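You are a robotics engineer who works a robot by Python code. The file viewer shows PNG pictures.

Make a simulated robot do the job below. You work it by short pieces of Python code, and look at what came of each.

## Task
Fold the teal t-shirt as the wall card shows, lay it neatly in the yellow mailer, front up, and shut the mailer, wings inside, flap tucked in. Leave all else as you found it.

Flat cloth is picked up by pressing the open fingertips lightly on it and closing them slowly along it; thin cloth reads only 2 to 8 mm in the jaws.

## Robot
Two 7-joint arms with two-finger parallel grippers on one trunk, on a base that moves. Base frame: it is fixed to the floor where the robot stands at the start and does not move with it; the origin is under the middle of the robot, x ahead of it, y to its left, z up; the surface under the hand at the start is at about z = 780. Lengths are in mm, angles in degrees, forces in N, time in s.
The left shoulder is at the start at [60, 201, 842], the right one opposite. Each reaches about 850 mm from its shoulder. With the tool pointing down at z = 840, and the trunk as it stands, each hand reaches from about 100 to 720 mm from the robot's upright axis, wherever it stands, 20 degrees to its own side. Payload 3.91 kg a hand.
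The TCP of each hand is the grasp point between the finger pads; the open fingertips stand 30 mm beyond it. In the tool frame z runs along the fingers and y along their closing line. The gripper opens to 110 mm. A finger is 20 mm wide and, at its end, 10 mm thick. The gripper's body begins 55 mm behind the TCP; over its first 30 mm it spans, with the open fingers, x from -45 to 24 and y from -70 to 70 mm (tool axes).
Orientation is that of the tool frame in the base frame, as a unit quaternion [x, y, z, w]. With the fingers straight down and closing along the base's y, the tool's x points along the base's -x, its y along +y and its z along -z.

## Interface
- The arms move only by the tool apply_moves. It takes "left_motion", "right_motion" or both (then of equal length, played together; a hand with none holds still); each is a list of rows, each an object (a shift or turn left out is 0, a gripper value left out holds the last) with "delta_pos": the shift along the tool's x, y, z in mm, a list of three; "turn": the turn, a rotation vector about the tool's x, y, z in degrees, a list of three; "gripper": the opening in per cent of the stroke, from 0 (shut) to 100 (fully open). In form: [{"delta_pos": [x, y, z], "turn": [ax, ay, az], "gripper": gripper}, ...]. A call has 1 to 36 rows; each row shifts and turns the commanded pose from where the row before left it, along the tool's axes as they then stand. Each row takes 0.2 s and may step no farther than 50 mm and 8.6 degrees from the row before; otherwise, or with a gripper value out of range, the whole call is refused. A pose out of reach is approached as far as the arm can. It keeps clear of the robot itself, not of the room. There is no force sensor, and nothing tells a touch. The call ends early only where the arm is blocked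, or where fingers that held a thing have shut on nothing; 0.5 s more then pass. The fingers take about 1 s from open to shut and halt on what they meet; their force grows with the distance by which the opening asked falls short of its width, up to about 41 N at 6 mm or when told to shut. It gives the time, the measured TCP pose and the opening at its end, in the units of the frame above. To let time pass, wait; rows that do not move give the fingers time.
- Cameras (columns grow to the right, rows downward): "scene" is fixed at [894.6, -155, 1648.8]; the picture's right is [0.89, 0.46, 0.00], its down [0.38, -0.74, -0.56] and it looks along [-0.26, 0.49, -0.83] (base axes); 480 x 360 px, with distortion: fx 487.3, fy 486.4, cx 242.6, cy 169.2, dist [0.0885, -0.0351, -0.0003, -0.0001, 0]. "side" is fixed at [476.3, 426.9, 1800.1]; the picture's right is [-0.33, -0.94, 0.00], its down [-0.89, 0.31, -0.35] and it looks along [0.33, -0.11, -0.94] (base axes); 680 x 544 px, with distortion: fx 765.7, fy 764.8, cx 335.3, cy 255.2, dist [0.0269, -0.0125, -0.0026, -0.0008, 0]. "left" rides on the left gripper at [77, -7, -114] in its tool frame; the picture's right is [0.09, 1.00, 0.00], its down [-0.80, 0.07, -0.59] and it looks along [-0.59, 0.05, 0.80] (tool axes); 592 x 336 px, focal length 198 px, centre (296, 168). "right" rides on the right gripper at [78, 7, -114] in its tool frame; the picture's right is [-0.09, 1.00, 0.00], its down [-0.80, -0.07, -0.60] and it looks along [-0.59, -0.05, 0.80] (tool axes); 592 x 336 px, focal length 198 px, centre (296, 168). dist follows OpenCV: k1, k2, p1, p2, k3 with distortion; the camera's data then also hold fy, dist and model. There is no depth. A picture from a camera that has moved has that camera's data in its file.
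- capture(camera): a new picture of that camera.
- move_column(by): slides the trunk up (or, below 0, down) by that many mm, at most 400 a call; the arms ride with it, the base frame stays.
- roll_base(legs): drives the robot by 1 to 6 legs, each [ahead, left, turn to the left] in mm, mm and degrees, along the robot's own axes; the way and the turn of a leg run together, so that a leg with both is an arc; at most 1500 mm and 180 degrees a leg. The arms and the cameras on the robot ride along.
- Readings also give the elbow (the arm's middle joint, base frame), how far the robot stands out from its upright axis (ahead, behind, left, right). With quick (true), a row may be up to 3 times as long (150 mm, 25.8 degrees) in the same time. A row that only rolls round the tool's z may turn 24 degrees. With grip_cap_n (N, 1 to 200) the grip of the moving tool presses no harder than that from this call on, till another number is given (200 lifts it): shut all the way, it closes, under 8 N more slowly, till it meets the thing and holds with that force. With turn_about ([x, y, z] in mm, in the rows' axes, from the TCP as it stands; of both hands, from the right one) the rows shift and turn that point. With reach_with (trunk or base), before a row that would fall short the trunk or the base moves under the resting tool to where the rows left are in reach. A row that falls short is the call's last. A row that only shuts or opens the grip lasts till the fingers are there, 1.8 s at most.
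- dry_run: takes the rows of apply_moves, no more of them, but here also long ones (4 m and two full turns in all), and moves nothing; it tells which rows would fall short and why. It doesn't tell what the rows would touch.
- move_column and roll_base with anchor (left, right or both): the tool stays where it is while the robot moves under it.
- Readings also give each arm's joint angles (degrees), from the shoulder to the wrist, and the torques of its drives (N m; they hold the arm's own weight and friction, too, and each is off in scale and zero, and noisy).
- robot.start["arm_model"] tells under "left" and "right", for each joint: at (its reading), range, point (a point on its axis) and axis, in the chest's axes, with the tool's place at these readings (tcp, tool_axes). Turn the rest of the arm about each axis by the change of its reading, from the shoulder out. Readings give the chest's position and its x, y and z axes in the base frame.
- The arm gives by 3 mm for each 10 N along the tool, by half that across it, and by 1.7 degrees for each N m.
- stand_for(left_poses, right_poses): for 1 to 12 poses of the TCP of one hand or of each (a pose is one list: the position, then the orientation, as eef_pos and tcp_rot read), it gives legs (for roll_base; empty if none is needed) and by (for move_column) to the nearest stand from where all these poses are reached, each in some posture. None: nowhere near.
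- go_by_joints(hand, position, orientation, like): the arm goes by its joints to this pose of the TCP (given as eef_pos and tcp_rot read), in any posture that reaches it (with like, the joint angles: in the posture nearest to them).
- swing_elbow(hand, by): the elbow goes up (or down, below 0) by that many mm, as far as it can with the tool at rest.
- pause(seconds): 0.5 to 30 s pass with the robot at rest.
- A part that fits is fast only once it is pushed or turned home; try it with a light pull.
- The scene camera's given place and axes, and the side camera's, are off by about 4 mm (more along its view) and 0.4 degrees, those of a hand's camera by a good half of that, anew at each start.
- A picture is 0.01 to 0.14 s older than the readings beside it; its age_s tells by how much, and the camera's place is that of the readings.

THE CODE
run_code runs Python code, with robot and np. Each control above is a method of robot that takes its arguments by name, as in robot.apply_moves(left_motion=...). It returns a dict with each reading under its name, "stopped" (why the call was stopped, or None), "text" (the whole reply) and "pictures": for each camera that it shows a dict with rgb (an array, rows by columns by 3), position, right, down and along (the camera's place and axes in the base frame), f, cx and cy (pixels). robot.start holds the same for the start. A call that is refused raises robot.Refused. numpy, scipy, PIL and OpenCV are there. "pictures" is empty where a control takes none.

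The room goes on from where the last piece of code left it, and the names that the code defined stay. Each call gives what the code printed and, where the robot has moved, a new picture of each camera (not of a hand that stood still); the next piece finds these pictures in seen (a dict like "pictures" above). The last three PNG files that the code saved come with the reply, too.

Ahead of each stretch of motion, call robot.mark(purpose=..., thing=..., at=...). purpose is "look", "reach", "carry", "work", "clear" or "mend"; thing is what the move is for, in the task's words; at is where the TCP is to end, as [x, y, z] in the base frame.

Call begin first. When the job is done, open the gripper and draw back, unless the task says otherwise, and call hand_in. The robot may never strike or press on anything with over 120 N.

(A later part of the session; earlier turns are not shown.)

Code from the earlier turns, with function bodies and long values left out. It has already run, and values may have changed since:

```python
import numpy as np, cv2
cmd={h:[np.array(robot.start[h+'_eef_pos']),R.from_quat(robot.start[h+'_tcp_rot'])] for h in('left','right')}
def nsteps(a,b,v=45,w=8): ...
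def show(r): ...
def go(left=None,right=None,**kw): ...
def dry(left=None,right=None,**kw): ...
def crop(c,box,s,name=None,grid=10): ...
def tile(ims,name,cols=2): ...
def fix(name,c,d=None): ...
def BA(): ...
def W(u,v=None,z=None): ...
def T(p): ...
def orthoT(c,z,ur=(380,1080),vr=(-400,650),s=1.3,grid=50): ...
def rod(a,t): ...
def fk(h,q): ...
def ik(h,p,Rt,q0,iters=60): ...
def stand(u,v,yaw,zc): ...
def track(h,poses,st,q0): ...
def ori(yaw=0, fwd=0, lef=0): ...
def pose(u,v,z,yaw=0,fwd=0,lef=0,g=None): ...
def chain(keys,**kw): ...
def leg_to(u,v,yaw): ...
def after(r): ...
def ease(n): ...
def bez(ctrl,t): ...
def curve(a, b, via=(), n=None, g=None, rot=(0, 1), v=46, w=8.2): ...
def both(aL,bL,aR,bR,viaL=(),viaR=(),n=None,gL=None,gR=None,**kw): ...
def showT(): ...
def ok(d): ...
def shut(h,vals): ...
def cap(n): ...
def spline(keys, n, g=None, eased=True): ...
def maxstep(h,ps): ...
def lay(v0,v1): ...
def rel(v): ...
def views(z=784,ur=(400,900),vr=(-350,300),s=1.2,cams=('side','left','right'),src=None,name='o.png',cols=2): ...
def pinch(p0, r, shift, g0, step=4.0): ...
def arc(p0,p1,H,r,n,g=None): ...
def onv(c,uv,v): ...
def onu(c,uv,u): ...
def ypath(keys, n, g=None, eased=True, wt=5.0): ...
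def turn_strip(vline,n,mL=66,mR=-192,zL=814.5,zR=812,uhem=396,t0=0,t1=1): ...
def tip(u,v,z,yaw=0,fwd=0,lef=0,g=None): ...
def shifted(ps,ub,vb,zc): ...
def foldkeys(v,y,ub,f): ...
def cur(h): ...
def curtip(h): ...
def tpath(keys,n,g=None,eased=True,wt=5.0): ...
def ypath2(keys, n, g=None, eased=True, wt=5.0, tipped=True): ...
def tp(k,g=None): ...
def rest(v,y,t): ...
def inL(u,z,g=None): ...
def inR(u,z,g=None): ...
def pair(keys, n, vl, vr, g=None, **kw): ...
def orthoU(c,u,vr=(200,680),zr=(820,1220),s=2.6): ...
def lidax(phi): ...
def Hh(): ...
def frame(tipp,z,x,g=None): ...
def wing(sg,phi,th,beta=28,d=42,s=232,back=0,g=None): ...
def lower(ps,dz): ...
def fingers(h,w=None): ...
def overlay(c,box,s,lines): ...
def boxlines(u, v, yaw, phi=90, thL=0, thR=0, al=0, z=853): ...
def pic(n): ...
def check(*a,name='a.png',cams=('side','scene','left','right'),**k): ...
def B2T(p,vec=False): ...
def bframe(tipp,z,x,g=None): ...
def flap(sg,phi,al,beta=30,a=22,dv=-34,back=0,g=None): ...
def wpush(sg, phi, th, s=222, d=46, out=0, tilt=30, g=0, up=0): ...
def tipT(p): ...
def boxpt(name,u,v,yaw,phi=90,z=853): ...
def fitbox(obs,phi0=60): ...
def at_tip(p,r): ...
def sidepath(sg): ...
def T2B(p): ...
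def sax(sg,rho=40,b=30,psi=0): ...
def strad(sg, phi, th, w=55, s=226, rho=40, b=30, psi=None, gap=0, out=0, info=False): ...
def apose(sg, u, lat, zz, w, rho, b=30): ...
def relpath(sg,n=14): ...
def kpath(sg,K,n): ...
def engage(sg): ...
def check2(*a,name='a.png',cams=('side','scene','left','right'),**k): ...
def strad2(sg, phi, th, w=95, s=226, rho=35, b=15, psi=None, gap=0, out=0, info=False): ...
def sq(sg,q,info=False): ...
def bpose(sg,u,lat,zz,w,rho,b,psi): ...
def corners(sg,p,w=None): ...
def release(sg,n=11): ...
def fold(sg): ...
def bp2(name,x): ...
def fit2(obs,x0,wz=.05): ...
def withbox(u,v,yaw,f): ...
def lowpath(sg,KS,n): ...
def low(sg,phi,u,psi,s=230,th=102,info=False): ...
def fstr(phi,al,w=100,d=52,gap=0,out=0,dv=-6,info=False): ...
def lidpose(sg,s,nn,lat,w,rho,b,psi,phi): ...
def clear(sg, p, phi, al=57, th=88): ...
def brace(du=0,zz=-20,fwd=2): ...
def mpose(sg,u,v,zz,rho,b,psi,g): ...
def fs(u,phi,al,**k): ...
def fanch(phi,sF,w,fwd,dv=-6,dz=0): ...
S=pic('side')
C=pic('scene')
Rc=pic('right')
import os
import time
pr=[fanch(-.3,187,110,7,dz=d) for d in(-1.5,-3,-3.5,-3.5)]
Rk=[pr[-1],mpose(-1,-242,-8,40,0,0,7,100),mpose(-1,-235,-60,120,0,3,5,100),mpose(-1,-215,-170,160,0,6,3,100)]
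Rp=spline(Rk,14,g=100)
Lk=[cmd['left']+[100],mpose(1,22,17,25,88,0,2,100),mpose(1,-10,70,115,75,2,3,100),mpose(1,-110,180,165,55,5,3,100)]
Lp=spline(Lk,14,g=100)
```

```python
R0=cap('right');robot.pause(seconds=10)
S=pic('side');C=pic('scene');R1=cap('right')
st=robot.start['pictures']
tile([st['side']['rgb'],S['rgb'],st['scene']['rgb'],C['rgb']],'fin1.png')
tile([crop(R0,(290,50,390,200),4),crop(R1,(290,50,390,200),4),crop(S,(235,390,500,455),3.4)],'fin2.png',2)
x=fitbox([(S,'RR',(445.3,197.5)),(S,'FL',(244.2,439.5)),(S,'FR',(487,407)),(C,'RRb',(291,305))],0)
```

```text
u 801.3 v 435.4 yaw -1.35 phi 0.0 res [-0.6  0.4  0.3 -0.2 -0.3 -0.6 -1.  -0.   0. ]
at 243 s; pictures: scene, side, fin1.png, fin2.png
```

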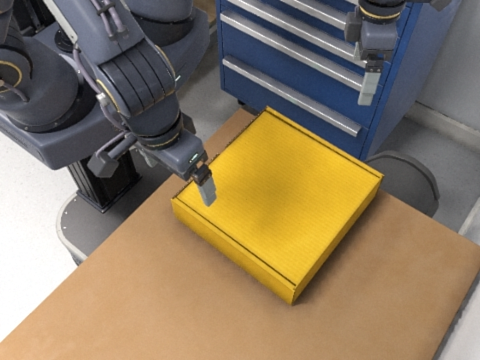

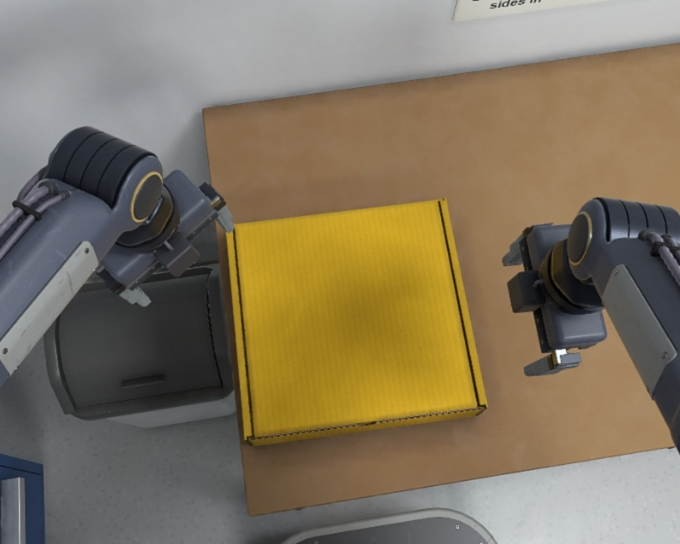

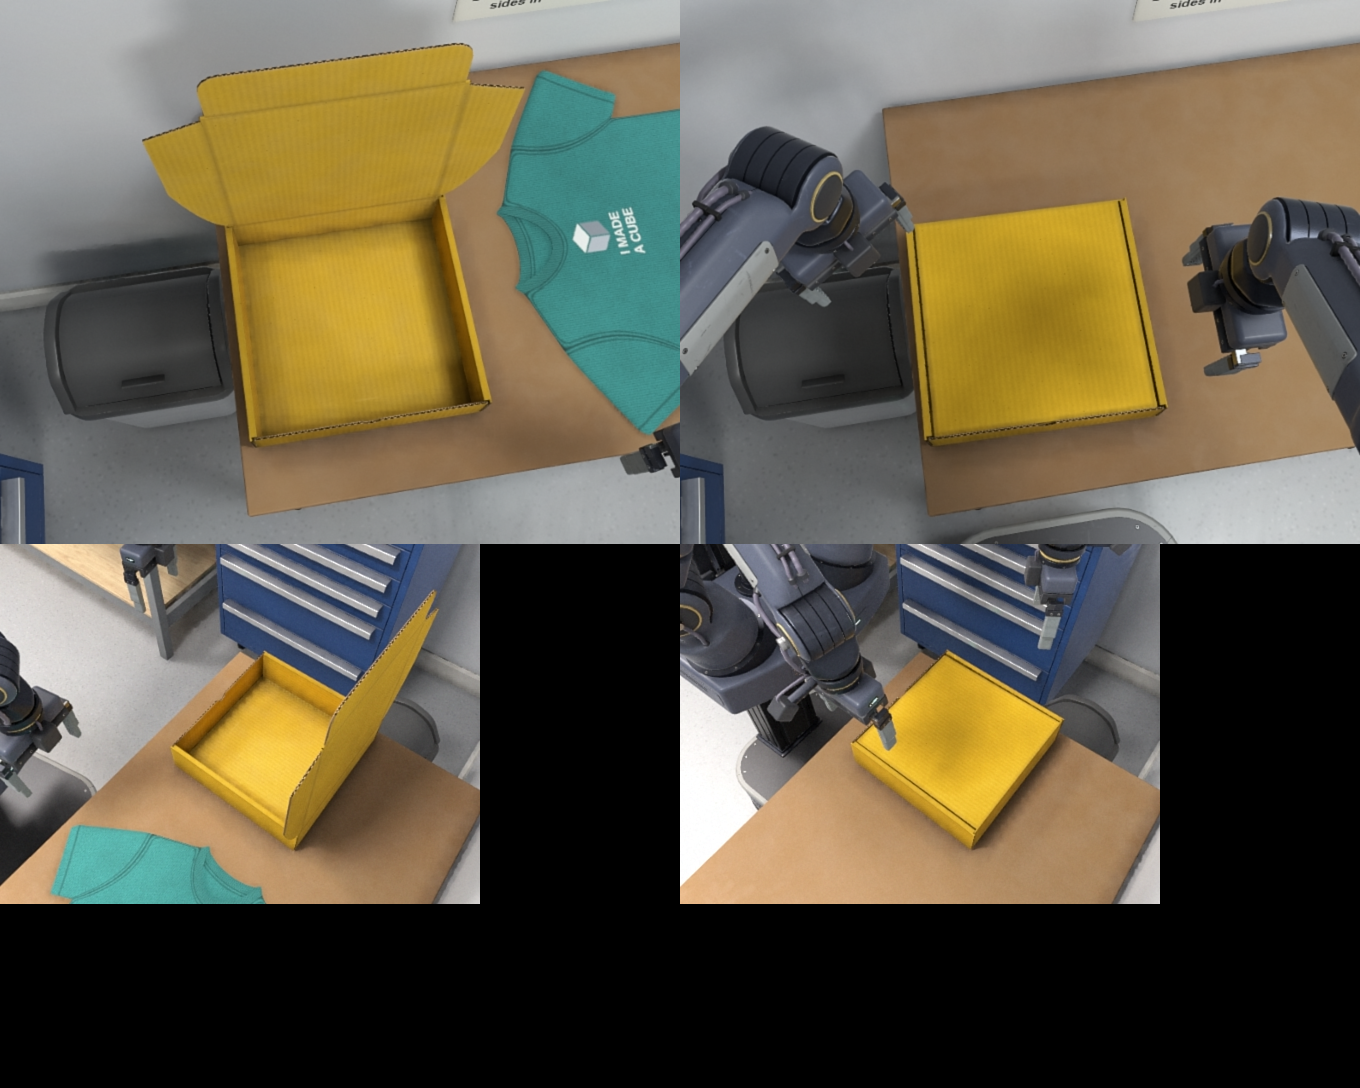

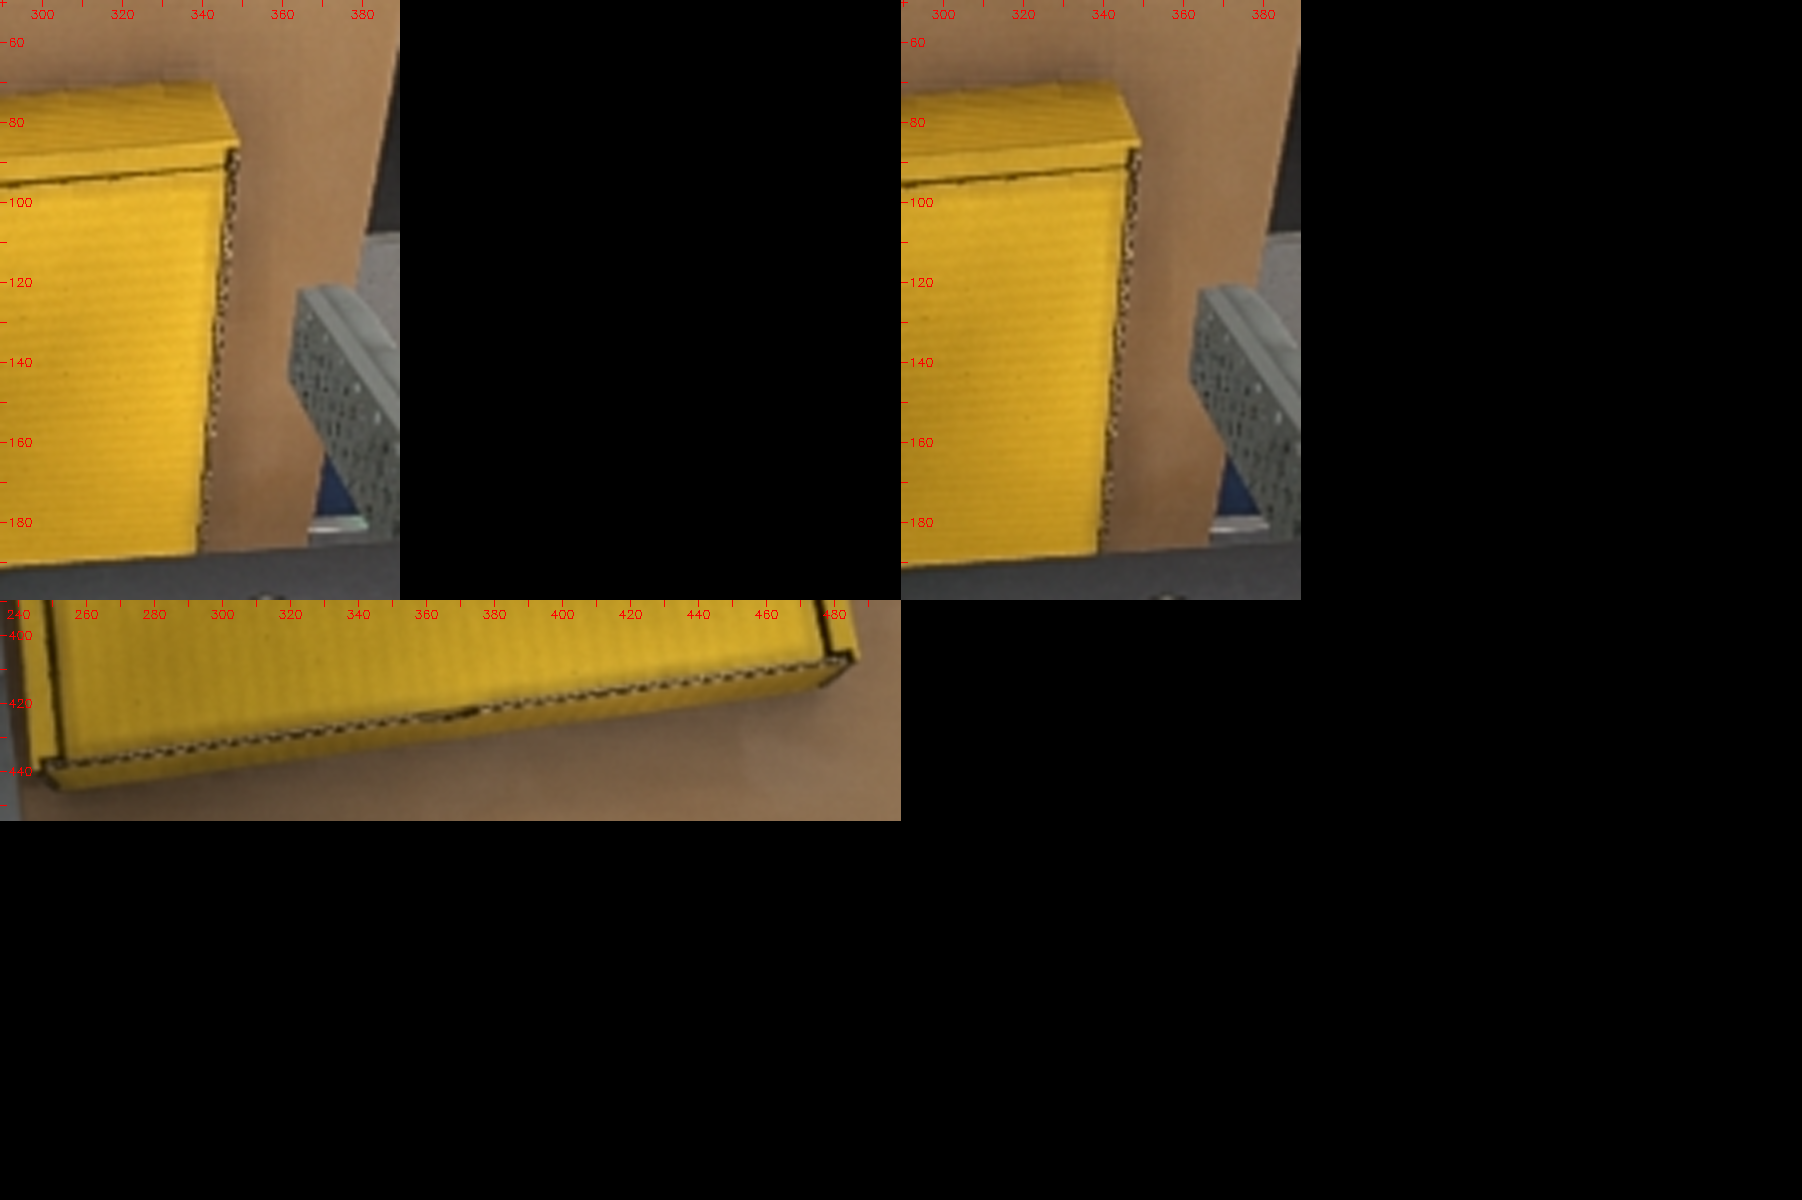

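Request:
hand_in()

```text
Handed in.
```

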